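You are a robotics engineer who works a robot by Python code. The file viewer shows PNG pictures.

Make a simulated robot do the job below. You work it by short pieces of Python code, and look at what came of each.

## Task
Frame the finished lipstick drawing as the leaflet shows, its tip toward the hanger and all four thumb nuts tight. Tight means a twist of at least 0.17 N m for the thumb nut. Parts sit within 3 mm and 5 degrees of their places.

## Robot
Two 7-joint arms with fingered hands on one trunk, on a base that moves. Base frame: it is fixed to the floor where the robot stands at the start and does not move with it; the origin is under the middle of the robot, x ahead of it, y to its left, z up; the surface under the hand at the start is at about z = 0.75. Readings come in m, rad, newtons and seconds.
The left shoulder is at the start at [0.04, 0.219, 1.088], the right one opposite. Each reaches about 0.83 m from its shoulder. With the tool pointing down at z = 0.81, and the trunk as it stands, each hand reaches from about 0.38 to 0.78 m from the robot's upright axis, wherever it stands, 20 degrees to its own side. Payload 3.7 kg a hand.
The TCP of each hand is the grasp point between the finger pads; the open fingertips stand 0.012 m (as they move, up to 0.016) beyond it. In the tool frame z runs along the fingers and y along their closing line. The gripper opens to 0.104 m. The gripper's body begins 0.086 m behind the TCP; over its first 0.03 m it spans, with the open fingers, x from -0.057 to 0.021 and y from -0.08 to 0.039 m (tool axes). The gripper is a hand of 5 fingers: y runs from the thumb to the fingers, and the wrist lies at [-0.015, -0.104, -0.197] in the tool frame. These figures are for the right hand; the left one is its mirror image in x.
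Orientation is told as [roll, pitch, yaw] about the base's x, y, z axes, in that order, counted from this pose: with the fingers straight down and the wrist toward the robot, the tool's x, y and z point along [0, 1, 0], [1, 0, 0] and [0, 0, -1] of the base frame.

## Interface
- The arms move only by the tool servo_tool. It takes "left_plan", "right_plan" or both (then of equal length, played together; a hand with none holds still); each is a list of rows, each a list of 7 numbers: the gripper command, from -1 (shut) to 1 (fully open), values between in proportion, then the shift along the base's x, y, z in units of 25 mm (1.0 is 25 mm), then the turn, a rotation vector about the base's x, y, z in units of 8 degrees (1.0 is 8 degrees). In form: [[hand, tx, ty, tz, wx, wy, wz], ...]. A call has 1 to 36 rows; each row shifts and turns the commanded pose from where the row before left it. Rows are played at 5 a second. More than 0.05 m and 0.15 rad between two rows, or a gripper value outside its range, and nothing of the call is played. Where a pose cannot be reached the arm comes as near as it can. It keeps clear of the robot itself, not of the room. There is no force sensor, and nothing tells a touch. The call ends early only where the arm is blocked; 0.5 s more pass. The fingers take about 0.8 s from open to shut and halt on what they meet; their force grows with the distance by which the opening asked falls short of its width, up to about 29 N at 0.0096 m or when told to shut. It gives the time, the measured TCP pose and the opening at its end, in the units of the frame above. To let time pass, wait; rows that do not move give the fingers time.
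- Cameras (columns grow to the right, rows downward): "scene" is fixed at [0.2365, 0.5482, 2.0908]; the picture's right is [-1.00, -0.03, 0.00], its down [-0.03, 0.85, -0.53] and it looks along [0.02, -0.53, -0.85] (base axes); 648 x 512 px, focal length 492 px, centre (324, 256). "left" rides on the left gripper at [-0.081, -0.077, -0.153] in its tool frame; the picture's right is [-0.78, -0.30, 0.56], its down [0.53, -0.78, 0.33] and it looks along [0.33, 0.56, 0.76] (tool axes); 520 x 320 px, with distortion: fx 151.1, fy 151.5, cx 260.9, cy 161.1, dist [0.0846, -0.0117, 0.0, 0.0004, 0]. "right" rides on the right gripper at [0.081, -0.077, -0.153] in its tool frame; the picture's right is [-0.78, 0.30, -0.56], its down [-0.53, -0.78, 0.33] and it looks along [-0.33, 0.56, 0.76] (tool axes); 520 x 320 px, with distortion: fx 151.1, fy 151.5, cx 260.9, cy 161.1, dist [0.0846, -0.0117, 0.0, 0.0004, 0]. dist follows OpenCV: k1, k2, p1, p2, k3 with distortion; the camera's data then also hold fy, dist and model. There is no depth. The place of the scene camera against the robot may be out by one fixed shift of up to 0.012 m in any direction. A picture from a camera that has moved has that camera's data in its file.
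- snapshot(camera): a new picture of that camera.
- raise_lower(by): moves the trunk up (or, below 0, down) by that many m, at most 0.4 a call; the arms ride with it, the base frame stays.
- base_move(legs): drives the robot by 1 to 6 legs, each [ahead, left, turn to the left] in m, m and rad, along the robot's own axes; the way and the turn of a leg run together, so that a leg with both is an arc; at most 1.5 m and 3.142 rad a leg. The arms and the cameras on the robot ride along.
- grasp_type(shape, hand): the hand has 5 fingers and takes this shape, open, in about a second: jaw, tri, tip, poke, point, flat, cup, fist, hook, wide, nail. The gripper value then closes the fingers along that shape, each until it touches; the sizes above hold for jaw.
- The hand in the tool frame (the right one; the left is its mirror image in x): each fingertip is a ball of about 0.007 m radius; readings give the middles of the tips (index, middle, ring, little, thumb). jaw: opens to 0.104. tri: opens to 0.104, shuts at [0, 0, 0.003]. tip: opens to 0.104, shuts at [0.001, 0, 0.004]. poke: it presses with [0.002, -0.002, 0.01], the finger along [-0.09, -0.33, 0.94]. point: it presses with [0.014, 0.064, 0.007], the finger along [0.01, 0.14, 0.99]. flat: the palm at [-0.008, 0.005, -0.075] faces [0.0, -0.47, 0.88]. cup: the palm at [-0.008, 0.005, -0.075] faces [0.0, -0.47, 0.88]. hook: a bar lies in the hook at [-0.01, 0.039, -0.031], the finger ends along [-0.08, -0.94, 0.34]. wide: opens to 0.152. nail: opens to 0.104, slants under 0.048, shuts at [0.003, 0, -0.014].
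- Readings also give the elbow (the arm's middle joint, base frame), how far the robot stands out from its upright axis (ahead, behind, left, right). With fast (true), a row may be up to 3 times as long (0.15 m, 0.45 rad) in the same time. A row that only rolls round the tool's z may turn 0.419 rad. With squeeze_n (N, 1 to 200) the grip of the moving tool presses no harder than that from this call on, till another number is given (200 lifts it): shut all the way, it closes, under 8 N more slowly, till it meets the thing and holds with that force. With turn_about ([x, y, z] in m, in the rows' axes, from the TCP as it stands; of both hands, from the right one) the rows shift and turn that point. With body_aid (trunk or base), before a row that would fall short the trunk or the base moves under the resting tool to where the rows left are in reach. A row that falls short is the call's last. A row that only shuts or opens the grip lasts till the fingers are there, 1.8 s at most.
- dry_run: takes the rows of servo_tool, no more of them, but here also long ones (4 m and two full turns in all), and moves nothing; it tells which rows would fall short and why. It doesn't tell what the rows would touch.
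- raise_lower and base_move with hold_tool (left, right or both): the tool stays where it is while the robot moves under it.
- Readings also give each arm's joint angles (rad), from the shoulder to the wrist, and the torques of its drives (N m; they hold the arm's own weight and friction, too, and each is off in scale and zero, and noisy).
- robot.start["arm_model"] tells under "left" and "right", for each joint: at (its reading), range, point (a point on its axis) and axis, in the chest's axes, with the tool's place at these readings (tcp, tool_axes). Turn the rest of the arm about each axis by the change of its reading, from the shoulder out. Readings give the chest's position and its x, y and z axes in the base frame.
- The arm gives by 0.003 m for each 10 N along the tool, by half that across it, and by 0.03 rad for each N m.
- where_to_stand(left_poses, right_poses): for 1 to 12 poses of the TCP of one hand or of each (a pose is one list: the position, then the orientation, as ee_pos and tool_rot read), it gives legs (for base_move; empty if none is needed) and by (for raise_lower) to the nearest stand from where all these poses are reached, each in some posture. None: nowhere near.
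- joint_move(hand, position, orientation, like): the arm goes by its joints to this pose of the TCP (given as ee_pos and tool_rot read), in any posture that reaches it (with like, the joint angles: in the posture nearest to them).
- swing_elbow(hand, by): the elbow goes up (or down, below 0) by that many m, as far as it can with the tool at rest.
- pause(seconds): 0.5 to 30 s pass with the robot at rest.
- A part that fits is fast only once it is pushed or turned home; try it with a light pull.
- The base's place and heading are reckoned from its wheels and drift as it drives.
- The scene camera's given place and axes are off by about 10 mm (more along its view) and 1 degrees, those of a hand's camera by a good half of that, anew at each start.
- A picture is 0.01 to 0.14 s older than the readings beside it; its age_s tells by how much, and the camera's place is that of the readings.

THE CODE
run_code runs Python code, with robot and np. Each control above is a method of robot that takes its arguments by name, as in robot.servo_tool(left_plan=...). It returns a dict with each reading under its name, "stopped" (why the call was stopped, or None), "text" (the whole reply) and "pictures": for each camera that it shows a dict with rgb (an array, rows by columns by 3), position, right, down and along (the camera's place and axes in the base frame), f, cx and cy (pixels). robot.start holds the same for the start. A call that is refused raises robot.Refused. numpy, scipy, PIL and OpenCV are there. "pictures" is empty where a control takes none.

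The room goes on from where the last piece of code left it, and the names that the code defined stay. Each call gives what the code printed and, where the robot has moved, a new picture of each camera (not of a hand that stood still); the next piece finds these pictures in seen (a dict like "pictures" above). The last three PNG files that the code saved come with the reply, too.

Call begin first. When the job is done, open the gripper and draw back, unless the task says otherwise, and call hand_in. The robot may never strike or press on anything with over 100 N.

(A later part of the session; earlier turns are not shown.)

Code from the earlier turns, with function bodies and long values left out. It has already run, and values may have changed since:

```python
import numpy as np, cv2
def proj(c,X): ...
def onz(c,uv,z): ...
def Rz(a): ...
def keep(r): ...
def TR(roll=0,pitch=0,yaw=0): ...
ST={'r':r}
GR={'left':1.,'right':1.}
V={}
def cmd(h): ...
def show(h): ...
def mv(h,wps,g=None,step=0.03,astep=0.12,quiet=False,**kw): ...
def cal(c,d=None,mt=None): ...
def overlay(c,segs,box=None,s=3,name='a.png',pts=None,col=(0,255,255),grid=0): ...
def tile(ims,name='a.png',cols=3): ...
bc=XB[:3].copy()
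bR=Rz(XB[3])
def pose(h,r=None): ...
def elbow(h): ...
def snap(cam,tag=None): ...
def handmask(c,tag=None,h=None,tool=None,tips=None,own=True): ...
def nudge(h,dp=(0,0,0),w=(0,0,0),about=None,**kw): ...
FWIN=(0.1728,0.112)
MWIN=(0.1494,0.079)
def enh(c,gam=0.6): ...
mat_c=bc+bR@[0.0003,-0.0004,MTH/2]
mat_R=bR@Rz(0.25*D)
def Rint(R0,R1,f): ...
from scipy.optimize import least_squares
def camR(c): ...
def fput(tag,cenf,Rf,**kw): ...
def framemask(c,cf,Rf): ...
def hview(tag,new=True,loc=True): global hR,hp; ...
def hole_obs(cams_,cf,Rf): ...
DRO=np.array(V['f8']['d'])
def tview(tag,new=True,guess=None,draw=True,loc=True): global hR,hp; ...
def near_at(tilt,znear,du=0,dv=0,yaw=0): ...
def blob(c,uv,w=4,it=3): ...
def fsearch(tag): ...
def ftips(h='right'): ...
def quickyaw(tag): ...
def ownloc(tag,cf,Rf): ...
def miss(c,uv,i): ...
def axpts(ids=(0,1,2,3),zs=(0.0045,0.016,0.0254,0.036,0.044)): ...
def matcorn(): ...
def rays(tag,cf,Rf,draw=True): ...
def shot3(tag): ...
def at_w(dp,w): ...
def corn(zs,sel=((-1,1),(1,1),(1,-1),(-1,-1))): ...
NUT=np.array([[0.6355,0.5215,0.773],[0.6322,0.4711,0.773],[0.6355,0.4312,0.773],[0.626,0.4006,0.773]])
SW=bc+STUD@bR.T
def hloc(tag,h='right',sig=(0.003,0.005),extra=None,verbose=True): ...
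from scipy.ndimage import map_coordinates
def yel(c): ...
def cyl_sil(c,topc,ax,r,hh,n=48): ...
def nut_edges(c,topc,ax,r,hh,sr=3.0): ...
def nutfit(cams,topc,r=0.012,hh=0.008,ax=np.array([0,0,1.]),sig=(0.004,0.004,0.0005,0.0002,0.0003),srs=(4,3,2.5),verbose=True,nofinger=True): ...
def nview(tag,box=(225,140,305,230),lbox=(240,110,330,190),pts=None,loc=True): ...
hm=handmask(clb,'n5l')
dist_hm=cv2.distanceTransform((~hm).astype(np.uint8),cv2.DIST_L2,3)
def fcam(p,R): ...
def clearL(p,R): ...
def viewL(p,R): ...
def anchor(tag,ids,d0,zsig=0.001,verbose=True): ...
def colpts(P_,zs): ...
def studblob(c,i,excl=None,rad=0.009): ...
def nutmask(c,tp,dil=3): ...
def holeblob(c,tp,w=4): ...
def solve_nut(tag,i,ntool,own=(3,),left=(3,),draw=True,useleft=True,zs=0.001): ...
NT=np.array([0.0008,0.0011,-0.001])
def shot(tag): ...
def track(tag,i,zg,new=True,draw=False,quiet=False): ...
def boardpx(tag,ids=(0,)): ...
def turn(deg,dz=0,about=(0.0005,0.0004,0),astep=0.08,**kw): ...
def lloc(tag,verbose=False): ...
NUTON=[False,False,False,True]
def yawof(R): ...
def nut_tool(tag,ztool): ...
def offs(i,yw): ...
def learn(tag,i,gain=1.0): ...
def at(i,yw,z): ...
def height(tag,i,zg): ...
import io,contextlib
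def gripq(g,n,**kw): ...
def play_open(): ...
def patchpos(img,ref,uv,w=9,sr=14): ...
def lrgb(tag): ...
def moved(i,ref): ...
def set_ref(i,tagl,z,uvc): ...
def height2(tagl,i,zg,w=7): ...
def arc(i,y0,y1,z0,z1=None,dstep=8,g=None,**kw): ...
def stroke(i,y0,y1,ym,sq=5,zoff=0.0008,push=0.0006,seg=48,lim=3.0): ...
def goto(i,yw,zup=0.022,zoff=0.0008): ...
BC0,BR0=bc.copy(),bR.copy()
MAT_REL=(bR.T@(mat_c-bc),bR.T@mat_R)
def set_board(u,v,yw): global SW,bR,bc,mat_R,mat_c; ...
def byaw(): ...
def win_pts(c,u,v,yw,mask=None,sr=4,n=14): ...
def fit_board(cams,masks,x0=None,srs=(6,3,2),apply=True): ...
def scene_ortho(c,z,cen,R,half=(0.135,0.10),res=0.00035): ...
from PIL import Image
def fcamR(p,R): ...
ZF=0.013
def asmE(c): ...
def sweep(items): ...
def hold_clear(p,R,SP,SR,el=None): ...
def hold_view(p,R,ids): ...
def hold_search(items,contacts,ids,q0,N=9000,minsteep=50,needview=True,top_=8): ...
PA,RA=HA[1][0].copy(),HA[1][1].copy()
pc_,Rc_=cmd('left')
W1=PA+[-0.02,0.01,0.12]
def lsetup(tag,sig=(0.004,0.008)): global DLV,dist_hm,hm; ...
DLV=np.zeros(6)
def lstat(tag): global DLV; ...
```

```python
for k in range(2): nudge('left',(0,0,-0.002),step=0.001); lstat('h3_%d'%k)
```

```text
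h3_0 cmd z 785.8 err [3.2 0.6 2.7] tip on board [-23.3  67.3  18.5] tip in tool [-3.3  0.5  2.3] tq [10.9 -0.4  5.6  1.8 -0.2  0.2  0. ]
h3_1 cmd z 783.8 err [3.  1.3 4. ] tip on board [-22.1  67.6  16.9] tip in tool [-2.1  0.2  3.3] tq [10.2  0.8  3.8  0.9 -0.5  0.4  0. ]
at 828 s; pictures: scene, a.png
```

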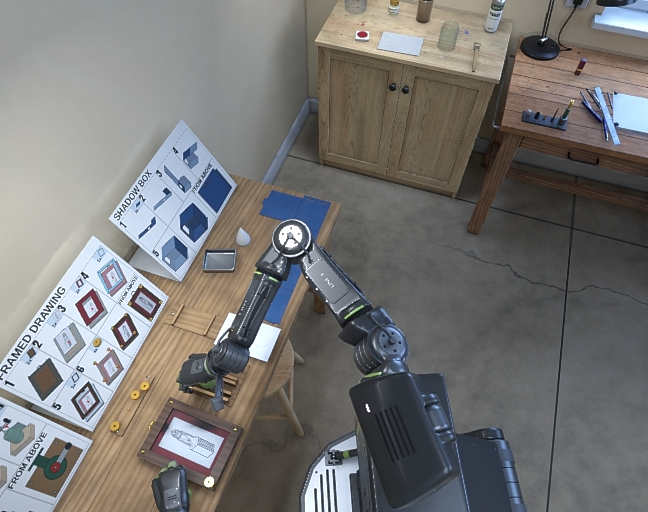

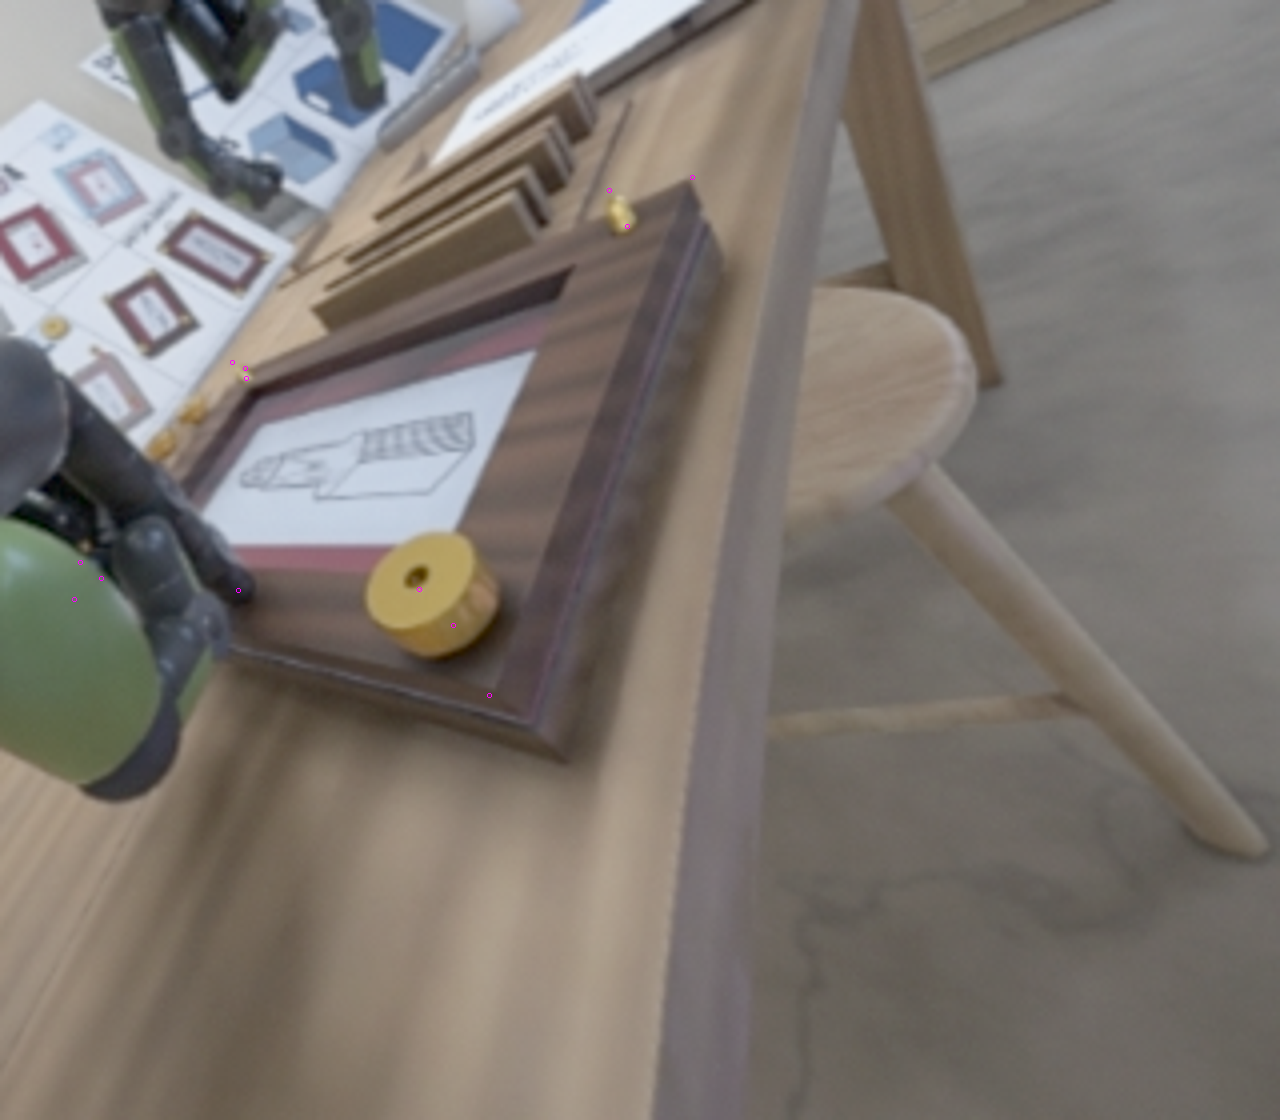

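```python
def over_nut(k,yw=15):
    Rk=TR(0,0,yw); p,R=cmd('right')
    mv('right',[(np.r_[NUT[k][:2]-[0.04,0],0.84],Rk),(NUT[k]+[-0.001,0,0.026],Rk)],g=-0.2,step=0.02,astep=0.1,quiet=True)
    for zt in (0.026,0.014):
        snap('right','k'); V['k']['d']=DRO.copy(); c=cal('k'); t_=c['tool']
        tp=np.r_[NUT[k][:2],0.7735]; ho,dk=holeblob(c,tp,3); tp=np.ravel(onz(c,[ho],0.7735))[:3]
        e=tp[:2]-(t_[0]+t_[1]@[0.0005,0.0005,0])[:2]; print('   nut',np.round(tp,4),'e',np.round(e*1000,1),'dk',round(dk),'tool z',round(t_[0][2],4))
        assert dk>10 and np.linalg.norm(e)<0.008
        nudge('right',np.r_[e,0.7735+(0.014 if zt>0.02 else 0.011)-t_[0][2]],step=0.005)
    nudge('right',(0,0,-0.0115),step=0.004)
    snap('right','k'); V['k']['d']=DRO.copy(); c=cal('k'); t_=c['tool']; nt,dk=nut_tool('k',t_[0][2]-0.7735); print('   in tool',np.round(nt*1000,1),dk); show('right')
    F=t_[0]+ftips()@t_[1].T; overlay(enh(c),[],(215,140,305,235),8,'a.png',pts=proj(c,F[[0,1,4]]))
over_nut(2)
```

```text
nut [0.633  0.4319 0.7735] e [ 1.  -1.5] dk 36 tool z 0.7998
   nut [0.6326 0.4318 0.7735] e [-1.  0.] dk 32 tool z 0.7877
   in tool [ 1.4  1.2 -0.5] 24.875000000000004
right p [0.6346 0.429  0.7734] rpy [ 0.1  0.2 14.9] err [ 0.6 -0.8  0.4 -0.   0.2 -0.1] open 0.0398 q [ 1.59  0.55 -2.06  1.13  1.18 -0.75  1.12] t 833.9
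at 834 s; pictures: scene, right, a.png
```

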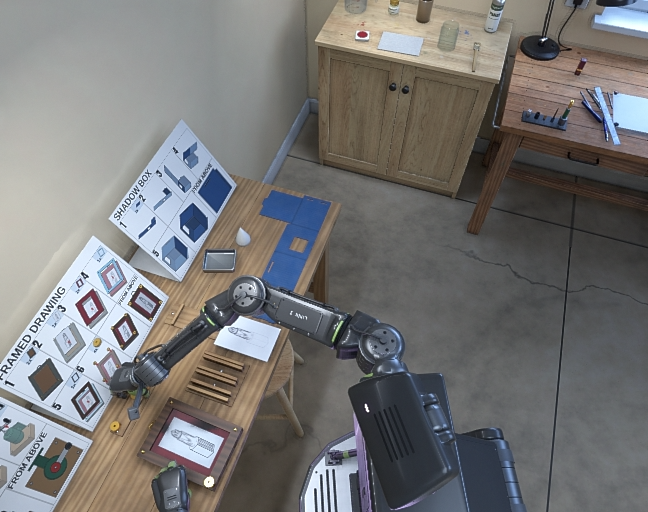

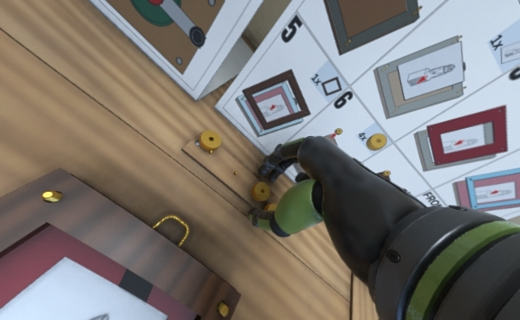

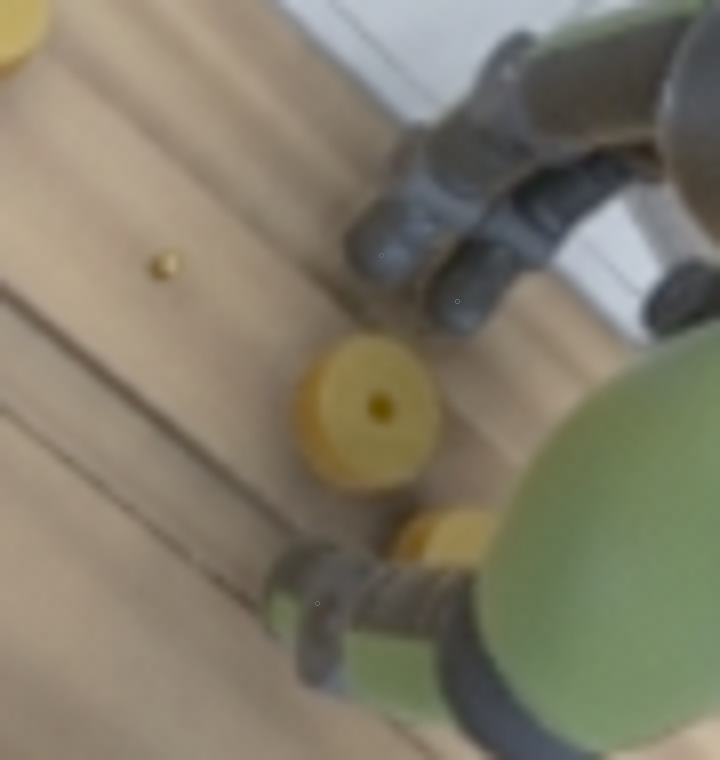

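```python
def take():
    global NT
    gripq(-1,4,squeeze_n=8); snap('right','k'); V['k']['d']=DRO.copy(); t_=cal('k')['tool']; NT,dk=nut_tool('k',t_[0][2]-0.7735)
    print('   gripped',np.round(NT*1000,1),dk,'open',ST['r']['right_opening'],np.round(ftips()[[0,1,4]]*1000,1).tolist())
    assert ST['r']['right_opening']>0.014
    nudge('right',(0,0,0.014),step=0.004); nudge('right',(-0.012,0,0.04),step=0.008)
    snap('right','k'); nt,dk=nut_tool('k',NT[2]); print('   lifted',np.round(nt*1000,1),dk,'open',ST['r']['right_opening'])
take()
mv('right',[(np.r_[SW[2][:2],0.828],TR(0,0,15))],step=0.015)
shot('q0'); V['q0']['d']=DRO.copy(); V['q0l']['d']=DLV.copy()
def pair(tag,i,z,w_=40,extra=None):
    ims=[]
    for c_x in (cal(tag),cal(tag+'l')):
        m3=proj(c_x,SW[i]+[0,0,z])[0].astype(int); x0_=int(np.clip(m3[0]-w_,0,520-2*w_)); y0_=int(np.clip(m3[1]-w_,0,320-2*w_))
        ims.append(overlay(enh(c_x),[],(x0_,y0_,x0_+2*w_,y0_+2*w_),int(800/(2*w_)),None,pts=proj(c_x,axpts((i,),(ZF,0.0254,0.04,0.06)))))
    tile(ims,'a.png',2)
pair('q0',2,0.04)
```

```text
gripped [-1.5  4.3  3.2] 9.250000000000002 open 0.0121 [[8.4, 7.2, 2.9], [-8.2, 12.5, 3.3], [-0.2, -10.4, 2.2]]
Traceback (most recent call last):
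  File "code235", line 8, in <module>
    take()
    ~~~~^^
  File "code235", line 5, in take
    assert ST['r']['right_opening']>0.014
           ^^^^^^^^^^^^^^^^^^^^^^^^^^^^^^
AssertionError
at 836 s; pictures: scene, right
```

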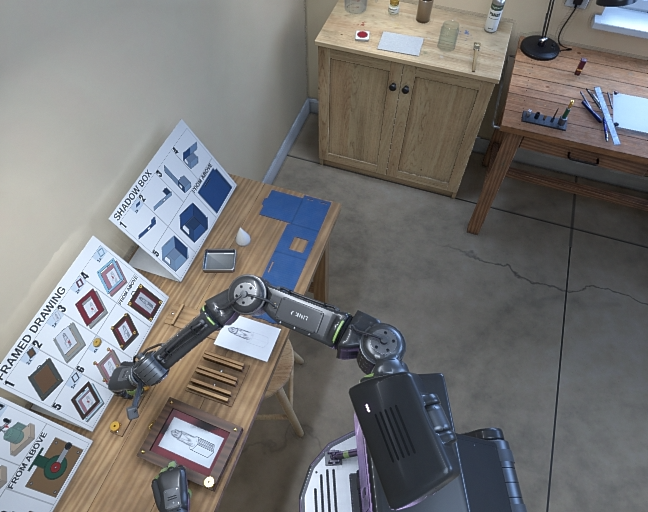

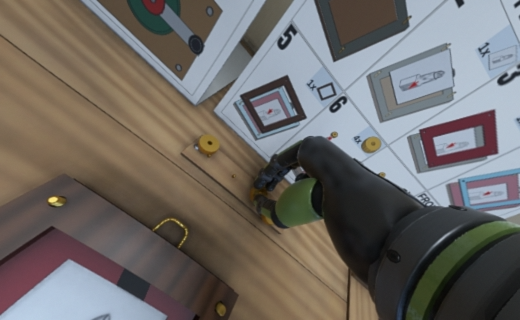

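```python
show('right'); show('left'); print(ST['r']['chest position'],ST['r']['trunk travel left (down, up)'],np.round(ST['r']['right_joint torques'],1))
snap('right','k2'); snap('left','k2l'); c=cal('k2'); cl=cal('k2l'); uv=proj(cl,NUT[2])[0].astype(int)
tile([overlay(enh(c,0.7),[],(230,155,295,225),12,None),overlay(enh(cl),[],(uv[0]-25,uv[1]-35,uv[0]+25,uv[1]+15),16,None)],'a.png',2)
```

```text
right p [0.6351 0.4297 0.7809] rpy [ 0.3 -0.1 14.9] err [ 1.1 -0.2  7.9  0.4 -0.  -0.1] open 0.0121 q [ 1.6   0.55 -2.06  1.13  1.18 -0.75  1.12] t 835.8
left p [0.4089 0.5442 0.788 ] rpy [  2.8 -28.6 -49.3] err [ 3.4  1.   4.2 -0.2 -0.3  0. ] open 0.0002 q [ 1.2   0.5  -1.6   1.44  2.21 -0.34 -1.09] t 835.8
[0.0568, 0.3621, 1.0898] [-0.325, 0.146] [10.4  1.2  1.5 -1.7 -0.2 -0.5 -0.3]
at 836 s; pictures: a.png
```

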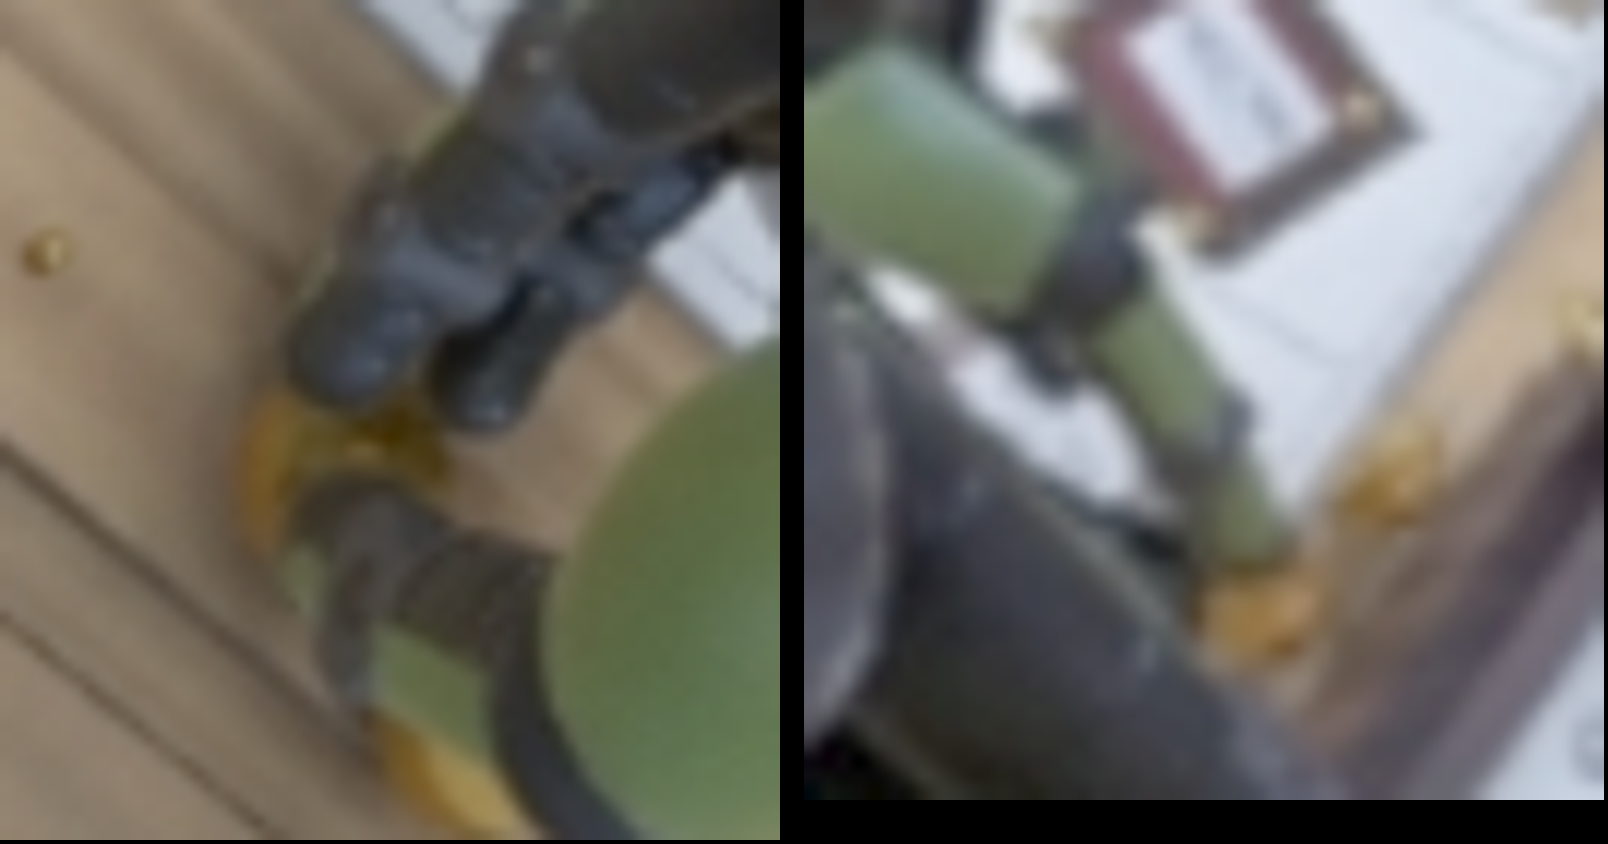

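```python
nudge('right',(0,0,0.013),step=0.004); gripq(-0.2,3); show('right')
shot('k3'); c=hloc('k3',sig=(0.004,0.004)); t_=c['tool']; print('located',t_[0],'read',pose('right')[0])
for k in (0,2):
    tp=np.r_[NUT[k][:2],0.7735]; ho,dk=holeblob(c,tp,3); print(k,np.ravel(onz(c,[ho],0.7735))[:3],dk)
x=nutfit([c],NUT[2],r=0.0112,hh=0.0095,sig=(0.004,0.004,0.0001,0.002,0.001))
x=nutfit([c],NUT[0],r=0.0112,hh=0.0095,sig=(0.004,0.004,0.0001,0.002,0.001))
overlay(enh(c),[],(0,100,330,320),4,'a.png',pts=np.r_[proj(c,NUT),proj(c,axpts(zs=(ZF,0.0254))),proj(c,corn((ZF,)))])
```

```text
right p [0.6353 0.4292 0.7877] rpy [ 0.2  0.1 14.8] err [ 1.2 -0.6  1.7  0.1  0.2 -0.2] open 0.0407 q [ 1.62  0.56 -2.05  1.15  1.19 -0.77  1.11] t 838.8
  fit n 33 inl 0.88 med 0.12 sd [0.1 0.2 0.8 3.8 3.9 1.1]
   k3 d mm [-1.3  0.4 -5.4] deg [ 0.08 -0.05 -0.34]
located [0.6334 0.4299 0.7815] read [0.6353 0.4292 0.7877]
0 [0.631  0.5198 0.7735] 64.25
2 [0.6311 0.4332 0.7735] 26.874999999999996
   nut [631.  433.5 774.   11.4   8. ] n [48] rms 0.25
   nut [629.8 519.2 774.   11.5   5.3] n [46] rms 0.15
at 839 s; pictures: scene, right, a.png
```

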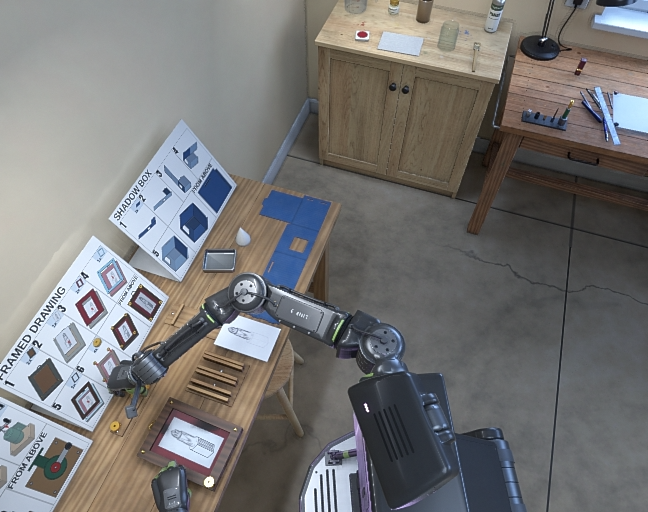

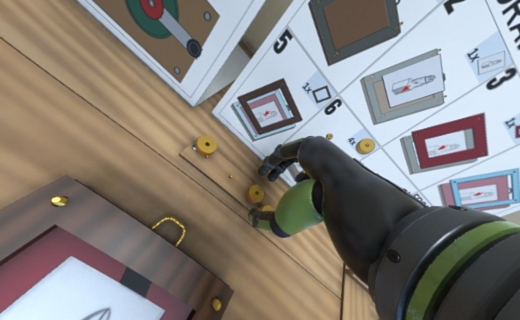

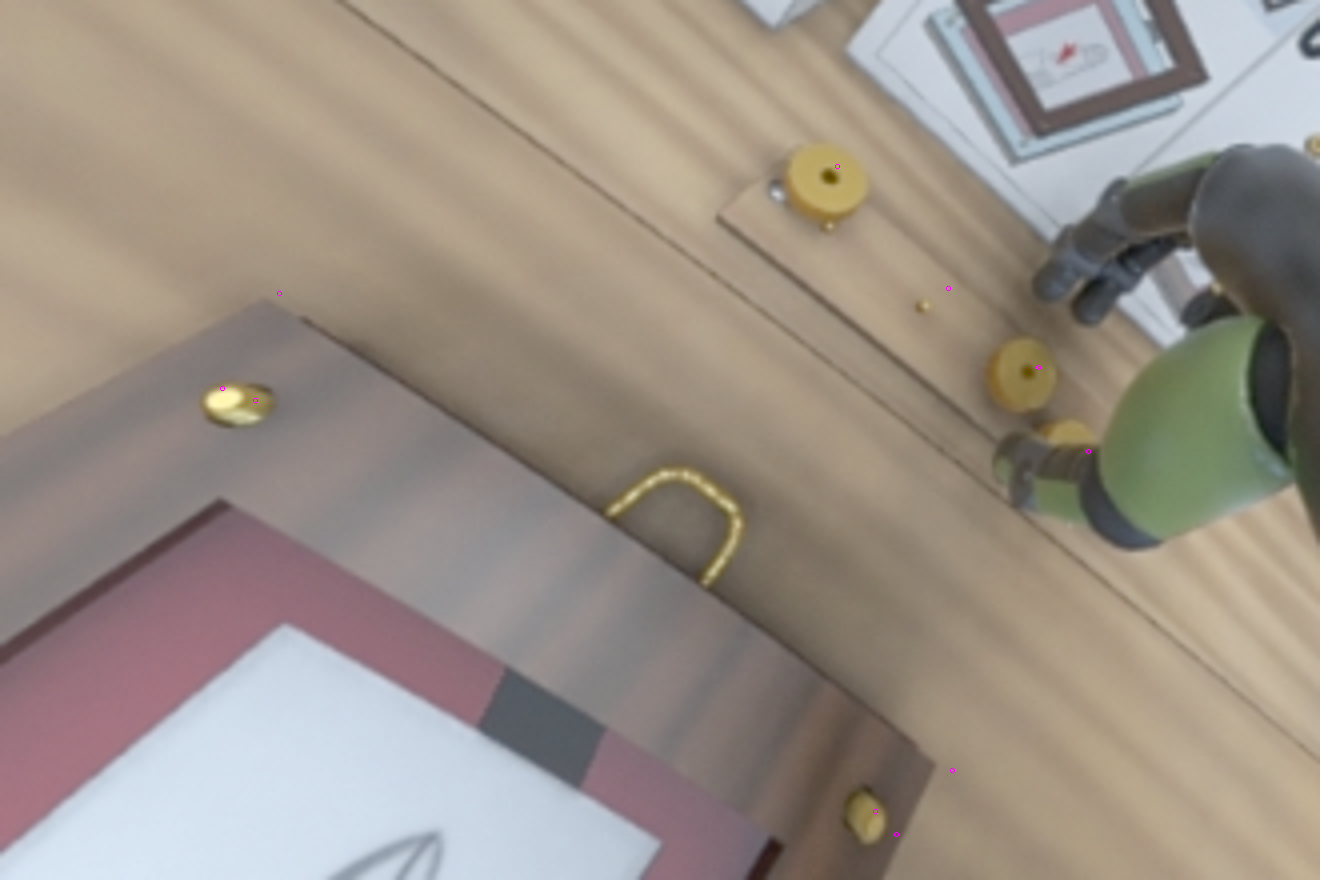

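```python
snap('scene','k3s'); V['k3l']['d']=DLV.copy(); V['k3']['d']=DRO.copy(); V['h0']['d']=DRO.copy()
Image.fromarray(np.hstack([scene_ortho(cal(t),0.001,bc,bR,res=0.0005) for t in ('k3s','k3l','k3','h0l')])).save('a.png')
```

```text
at 839 s; pictures: a.png
```

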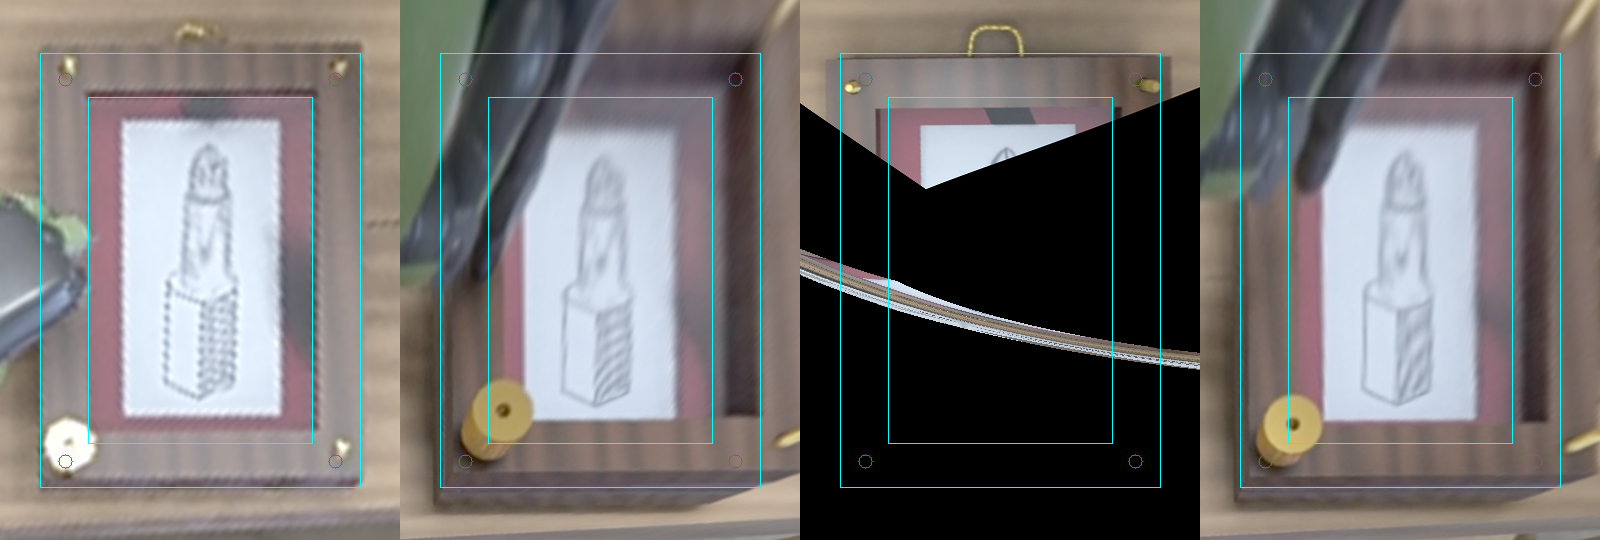

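```python
def win_pts(c,u,v,yw,mask=None,sr=4,n=14):
    Rk=Rz(yw); cen=np.array([u,v,BC0[2]])+Rk@MAT_REL[0]; Rm=Rk@MAT_REL[1]; g=np.asarray(c['rgb']).astype(np.float32)[...,1]; out=[]; s=np.arange(-sr,sr+0.01,0.25)
    for ax,sg in ((0,1),(0,-1),(1,1),(1,-1)):
        hl_=MWIN[1-ax]/2-(0.003 if n>20 else 0.008)
        for t in np.linspace(-hl_,hl_,n if ax==1 else max(n*2//3,8)):
            L_=np.zeros(3); L_[ax]=sg*MWIN[ax]/2; L_[1-ax]=t; L_[2]=0.0003; e=np.zeros(3); e[1-ax]=0.002; o=np.zeros(3); o[ax]=sg*0.002
            P3=cen+np.array([L_,L_+e,L_+o])@Rm.T; qq=(P3[0]-c['position'])@camR(c)
            if qq[2]<0.03 or np.hypot(qq[0],qq[1])>1.9*qq[2]: continue
            dd=(c['position']-P3[0])@Rk; hit=L_[:2]+dd[:2]*(ZF/dd[2])
            if abs(hit[0])>FWIN[0]/2-0.002 or abs(hit[1])>FWIN[1]/2-0.002: continue      # hidden by the frame
            a_,b_,c2=proj(c,P3); tn=(b_-a_)/np.linalg.norm(b_-a_); nn=np.array([tn[1],-tn[0]]); nn*=np.sign(nn@(c2-a_)); q=a_+np.outer(s,nn)
            if q.min()<1 or q[:,0].max()>g.shape[1]-2 or q[:,1].max()>g.shape[0]-2: continue
            if mask is not None and mask[np.round(q[:,1]).astype(int),np.round(q[:,0]).astype(int)].any(): continue
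            y=map_coordinates(g,[q[:,1],q[:,0]],order=1); dy=-np.gradient(y); j=dy.argmax()
            if y[:max(j-4,1)].mean()-y[min(j+5,len(y)-1):].mean()<25 or j<3 or j>len(s)-4: continue
            w=np.maximum(dy[max(j-5,0):j+6]-0.3*dy[j],0); sj=(w*s[max(j-5,0):j+6]).sum()/w.sum(); out.append((L_,a_+sj*nn,nn))
    return out
def cloc(tag,d0,mask=None,pts=(),sig=(0.004,0.004),srs=(7,4,2.5),verbose=True):
    """6-dof camera fit on the white window's edges (and on points: (world, pixel, sigma))"""
    sg=np.array([sig[0]]*3+[sig[1]]*3); z=np.zeros(6); d0=np.array(d0,float)
    for sr in srs:
        E=win_pts(cal(tag,d=d0+z),bc[0],bc[1],byaw(),mask=mask,sr=sr,n=45); L3=mat_c+np.array([e[0] for e in E]).reshape(-1,3)@mat_R.T; UV=np.array([e[1] for e in E]).reshape(-1,2); NN=np.array([e[2] for e in E]).reshape(-1,2)
        def res(z):
            c_x=cal(tag,d=d0+z); r_=[((proj(c_x,L3)-UV)*NN).sum(1)/0.4] if len(E) else []
            return np.concatenate(r_+[(proj(c_x,P3)[0]-uv)/s_ for P3,uv,s_ in pts]+[z/sg])
        s=least_squares(res,z,x_scale=sg,loss='soft_l1'); z=s.x
    V[tag]['d']=d0+z; sd=np.sqrt(np.diag(np.linalg.inv(s.jac.T@s.jac)))
    if verbose: print('   cloc',tag,'n',len(E),'med %.2f'%(0.4*np.median(np.abs(s.fun[:len(E)])) if E else 0),'d',np.round(z*1000,1),'sd',np.round(sd*1000,1),'pts',np.round(s.fun[len(E):-6],1))
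    return cal(tag)
V['k3']['d']=DRO.copy(); c=cal('k3'); h1=holeblob(c,np.r_[NUT[0][:2],0.7735],3)[0]
for pts_ in ((),((np.r_[NUT[0][:2],0.7735],h1,0.6),)):
    c=cloc('k3',DRO,pts=pts_); print(c['tool'][0],[np.round(np.ravel(onz(c,[holeblob(c,np.r_[NUT[k][:2],0.7735],3)[0]],0.7735))[:3],4) for k in (0,2)])
overlay(enh(c),[],(0,100,330,320),4,'a.png',pts=np.r_[proj(c,NUT),proj(c,axpts(zs=(ZF,0.0254))),proj(c,corn((ZF,)))])
```

```text
cloc k3 n 40 med 0.06 d [ 2.6 -1.3  3.4 -0.3  0.4 -3.1] sd [0.2 0.3 1.  4.  4.  1.6] pts []
[0.6351 0.4297 0.79  ] [array([0.6372, 0.5208, 0.7735]), array([0.6376, 0.4298, 0.7735])]
   cloc k3 n 40 med 0.07 d [ 2.5 -1.1  2.3 -1.2  1.8 -2.8] sd [0.3 0.3 1.3 4.2 4.5 1.6] pts [-1.1  1. ]
[0.635  0.4299 0.7889] [array([0.6363, 0.5208, 0.7735]), array([0.6369, 0.4304, 0.7735])]
at 839 s; pictures: a.png
```

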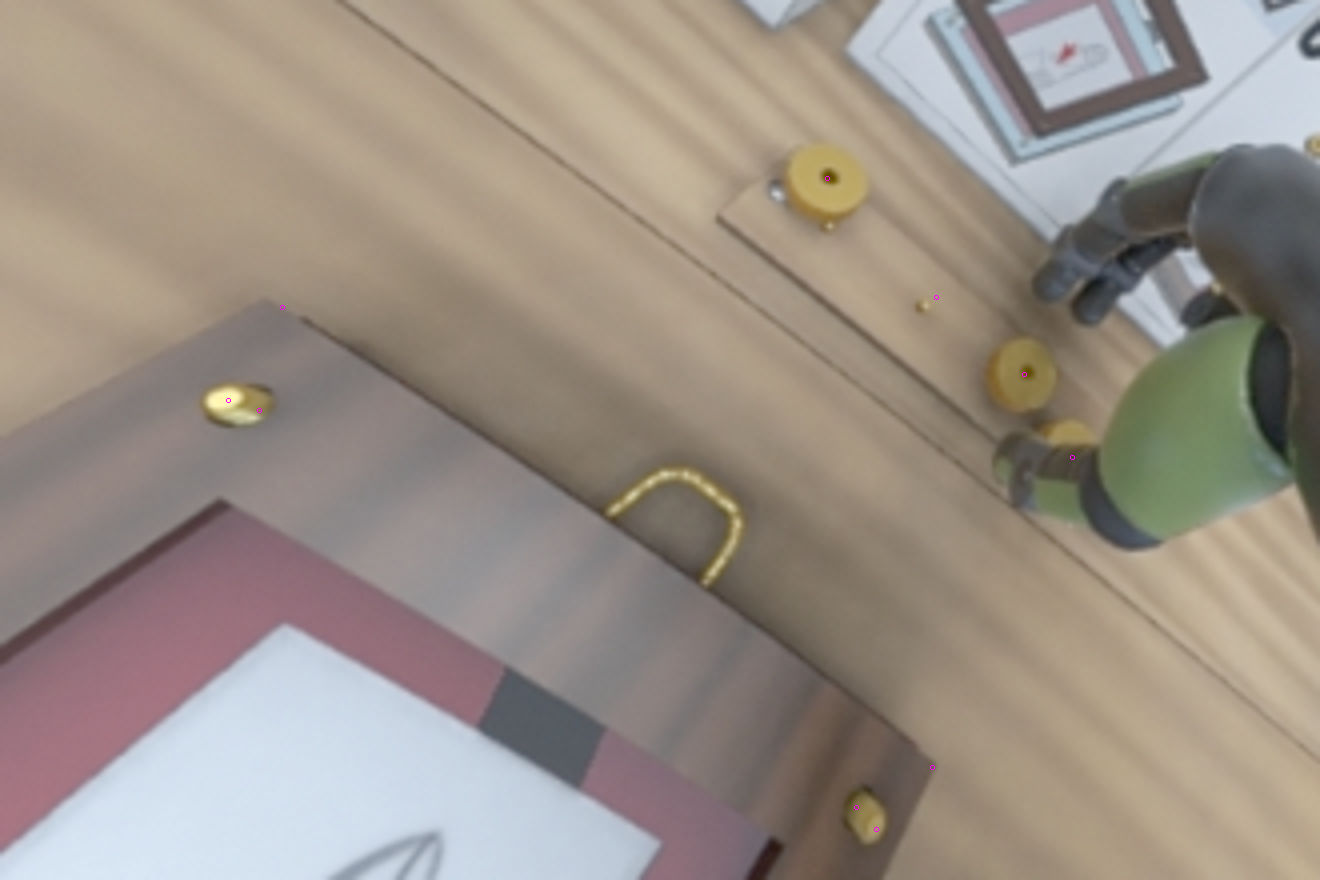

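```python
nudge('right',(0,-0.0003,-0.0165),step=0.004); snap('right','k4'); V['k4']['d']=DRO.copy(); h1=holeblob(cal('k4'),np.r_[NUT[0][:2],0.7735],3)[0]
c=cloc('k4',V['k3']['d'],pts=((np.r_[NUT[0][:2],0.7735],h1,0.6),),sig=(0.002,0.003)); t_=c['tool']; print(t_[0]); show('right')
nt,dk=nut_tool('k4',t_[0][2]-0.7735); print(np.round(nt*1000,1),dk)
e=t_[1]@np.r_[nt[:2]-[0.0003,0.002],0]; dz_=0.7712-t_[0][2]; print('corr',e,dz_)
nudge('right',np.r_[e[:2],np.clip(dz_,-0.003,0.002)],step=0.002)
gripq(-1,4,squeeze_n=6); show('right'); print(np.round(ftips()[[0,1,4]]*1000,1).tolist())
snap('right','k5'); snap('left','k5l'); c=cal('k5'); V['k5l']['d']=DLV.copy(); cl=cal('k5l'); uv=proj(cl,NUT[2])[0].astype(int)
tile([overlay(enh(c,0.7),[],(230,155,295,225),12,None),overlay(enh(cl),[],(uv[0]-25,uv[1]-35,uv[0]+25,uv[1]+15),16,None)],'a.png',2)
```

```text
cloc k4 n 33 med 0.04 d [-0.1  0.7 -0.7 -0.1 -0.1 -0.1] sd [0.2 0.2 0.9 2.9 3.  1.4] pts [-0.2  0. ]
[0.6359 0.4308 0.7714]
right p [0.6373 0.4299 0.7707] rpy [ 0.2  0.1 14.8] err [ 3.2  0.4  1.2  0.1  0.2 -0.2] open 0.0407 q [ 1.58  0.55 -2.05  1.12  1.17 -0.75  1.11] t 840.2
[ 0.4 -0.1 -2.1] 21.000000000000004
corr [-0.002  -0.0004  0.    ] -0.00023105549076651855
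right p [0.6335 0.4311 0.7718] rpy [ 0.2  0.1 15. ] err [ 1.5  2.   2.6  0.2  0.2 -0. ] open 0.0105 q [ 1.58  0.55 -2.05  1.13  1.16 -0.75  1.12] t 843.2
[[8.9, 9.7, 4.3], [-9.4, 13.4, 3.3], [0.7, -15.1, 2.9]]
at 843 s; pictures: scene, right, a.png
```

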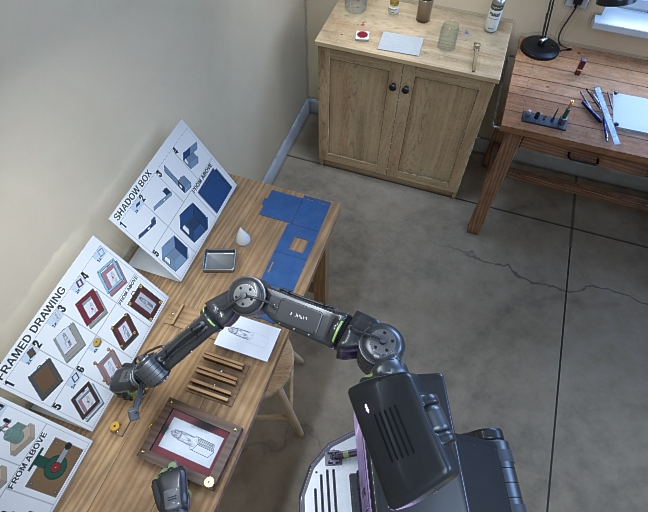

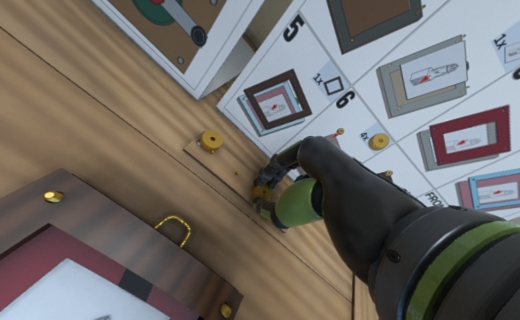

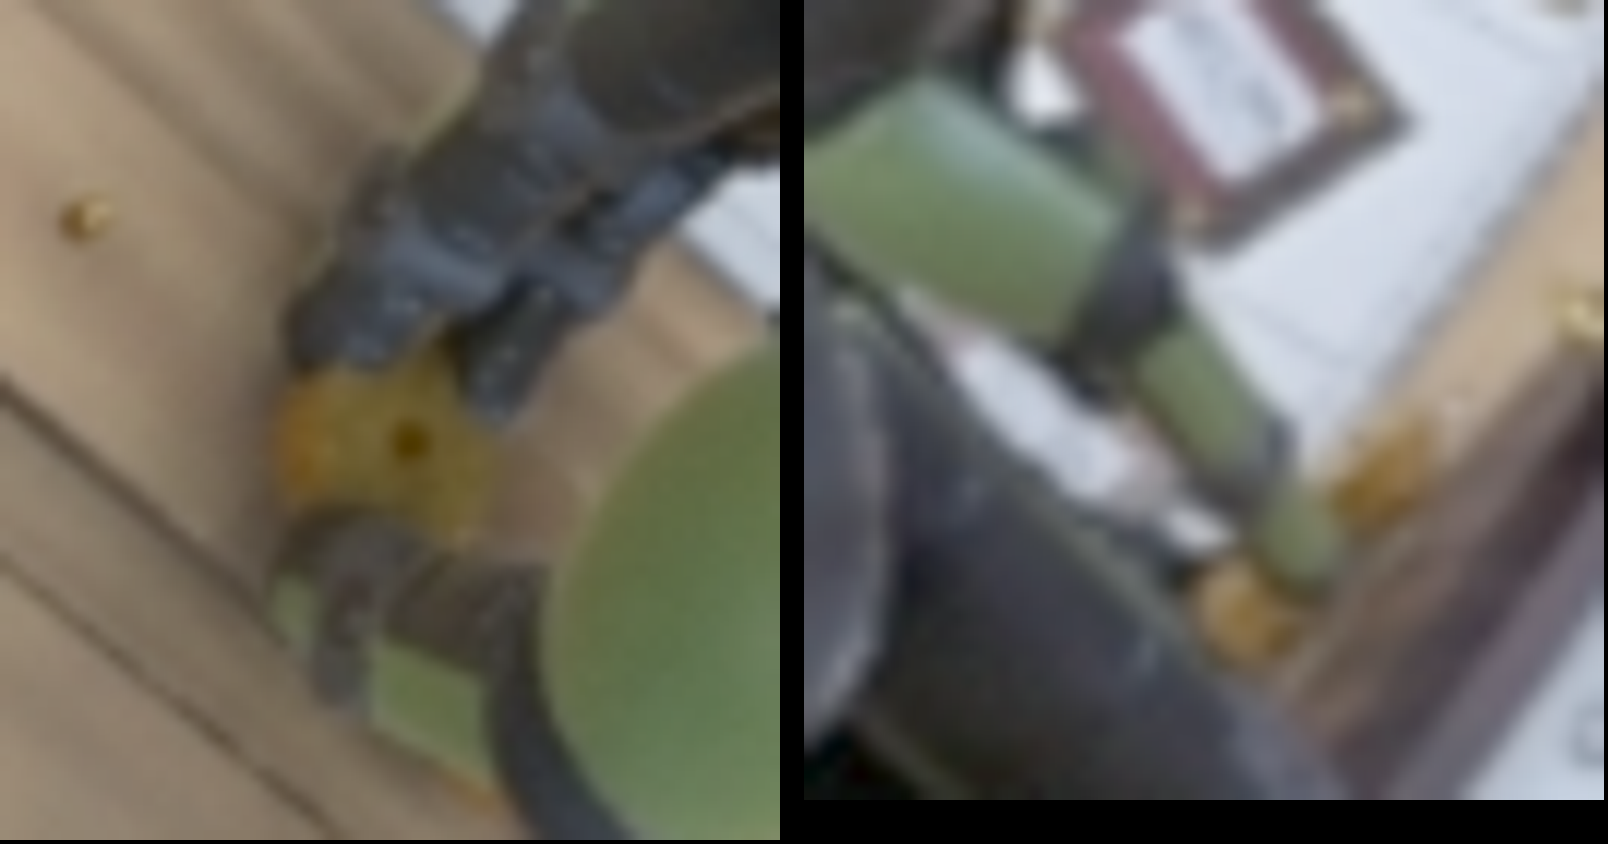

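```python
print(np.round(ST['r']['right_joint torques'],1))
nudge('right',(0,0,0.008),step=0.002); show('right'); print(np.round(ftips()[[0,1,4]]*1000,1).tolist(),np.round(ST['r']['right_joint torques'],1))
snap('right','k6'); snap('left','k6l'); c=cal('k6'); V['k6l']['d']=DLV.copy(); cl=cal('k6l'); uv=proj(cl,NUT[2])[0].astype(int)
tile([overlay(enh(c,0.7),[],(230,155,295,225),10,None),overlay(enh(cal('n4'),0.7),[],(230,155,295,225),10,None),overlay(enh(cl),[],(uv[0]-25,uv[1]-35,uv[0]+25,uv[1]+15),12,None)],'a.png',3)
```

```text
[16.4  0.8  3.6 -1.6 -0.4  0.1 -0.1]
right p [0.6328 0.4294 0.7776] rpy [ 0.2  0.2 15. ] err [ 0.8  0.3  0.4  0.2  0.2 -0. ] open 0.01 q [ 1.6   0.56 -2.04  1.15  1.16 -0.77  1.13] t 844.3
[[8.9, 9.7, 4.3], [-9.4, 12.4, 3.5], [-0.2, -13.4, 2.9]] [18.2  0.2  4.8 -2.5 -0.5  0.4 -0.1]
at 844 s; pictures: scene, right, a.png
```

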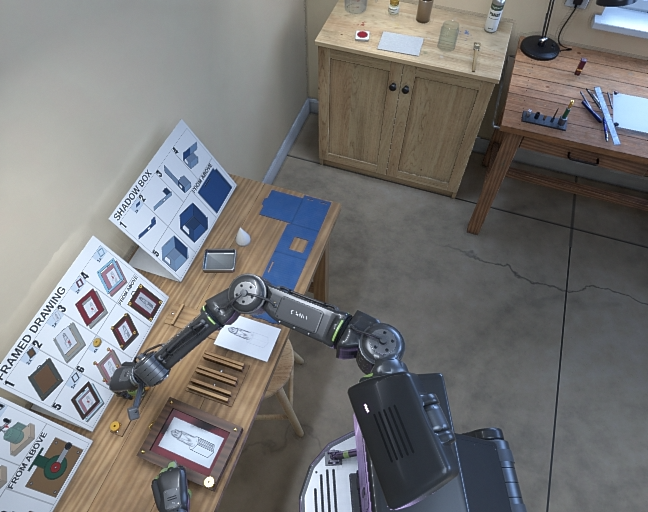

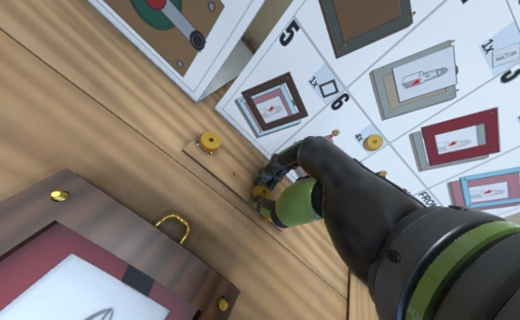

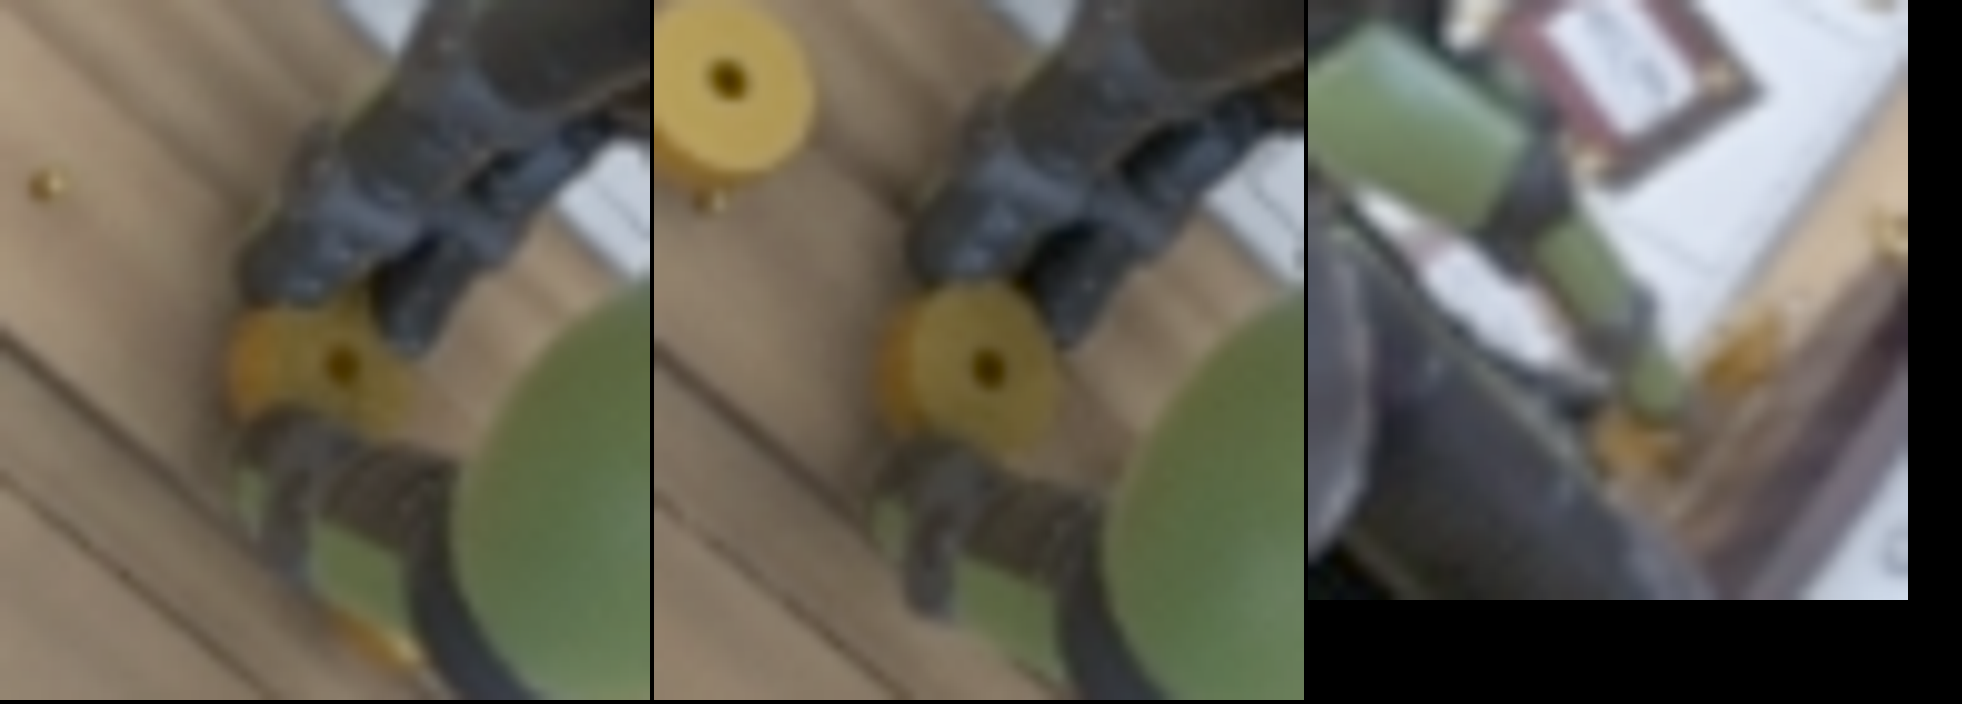

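```python
NT,dk=nut_tool('k6',-0.0022); print(NT)
nudge('right',(0,0,0.008),step=0.004); nudge('right',(-0.012,0,0.04),step=0.008)
snap('right','k'); print(nut_tool('k',NT[2]),ST['r']['right_opening'])
mv('right',[(np.r_[SW[2][:2],0.822],TR(0,0,15))],step=0.012)
shot('q0'); V['q0']['d']=DRO.copy(); V['q0l']['d']=DLV.copy()
def pair(tag,i,z,w_=40,extra=None):
    ims=[]
    for c_x in (cal(tag),cal(tag+'l')):
        m3=proj(c_x,SW[i]+[0,0,z])[0].astype(int); x0_=int(np.clip(m3[0]-w_,0,520-2*w_)); y0_=int(np.clip(m3[1]-w_,0,320-2*w_))
        ims.append(overlay(enh(c_x),[],(x0_,y0_,x0_+2*w_,y0_+2*w_),int(800/(2*w_)),None,pts=proj(c_x,axpts((i,),(ZF,0.0254,0.04,0.06)))))
    tile(ims,'a.png',2)
pair('q0',2,0.04)
```

```text
[-0.0003  0.0008 -0.0022]
(array([-0.0002,  0.0009, -0.0022]), np.float64(24.249999999999996)) 0.01
right p [0.3405 0.4051 0.8243] rpy [ 0.2  0.1 14.7] err [ 2.4  0.2  2.3  0.2  0.1 -0.3] open 0.01 q [ 1.75  0.71 -2.07  2.36  0.78 -1.44  2.02] t 852.0
at 852 s; pictures: scene, right, a.png
```

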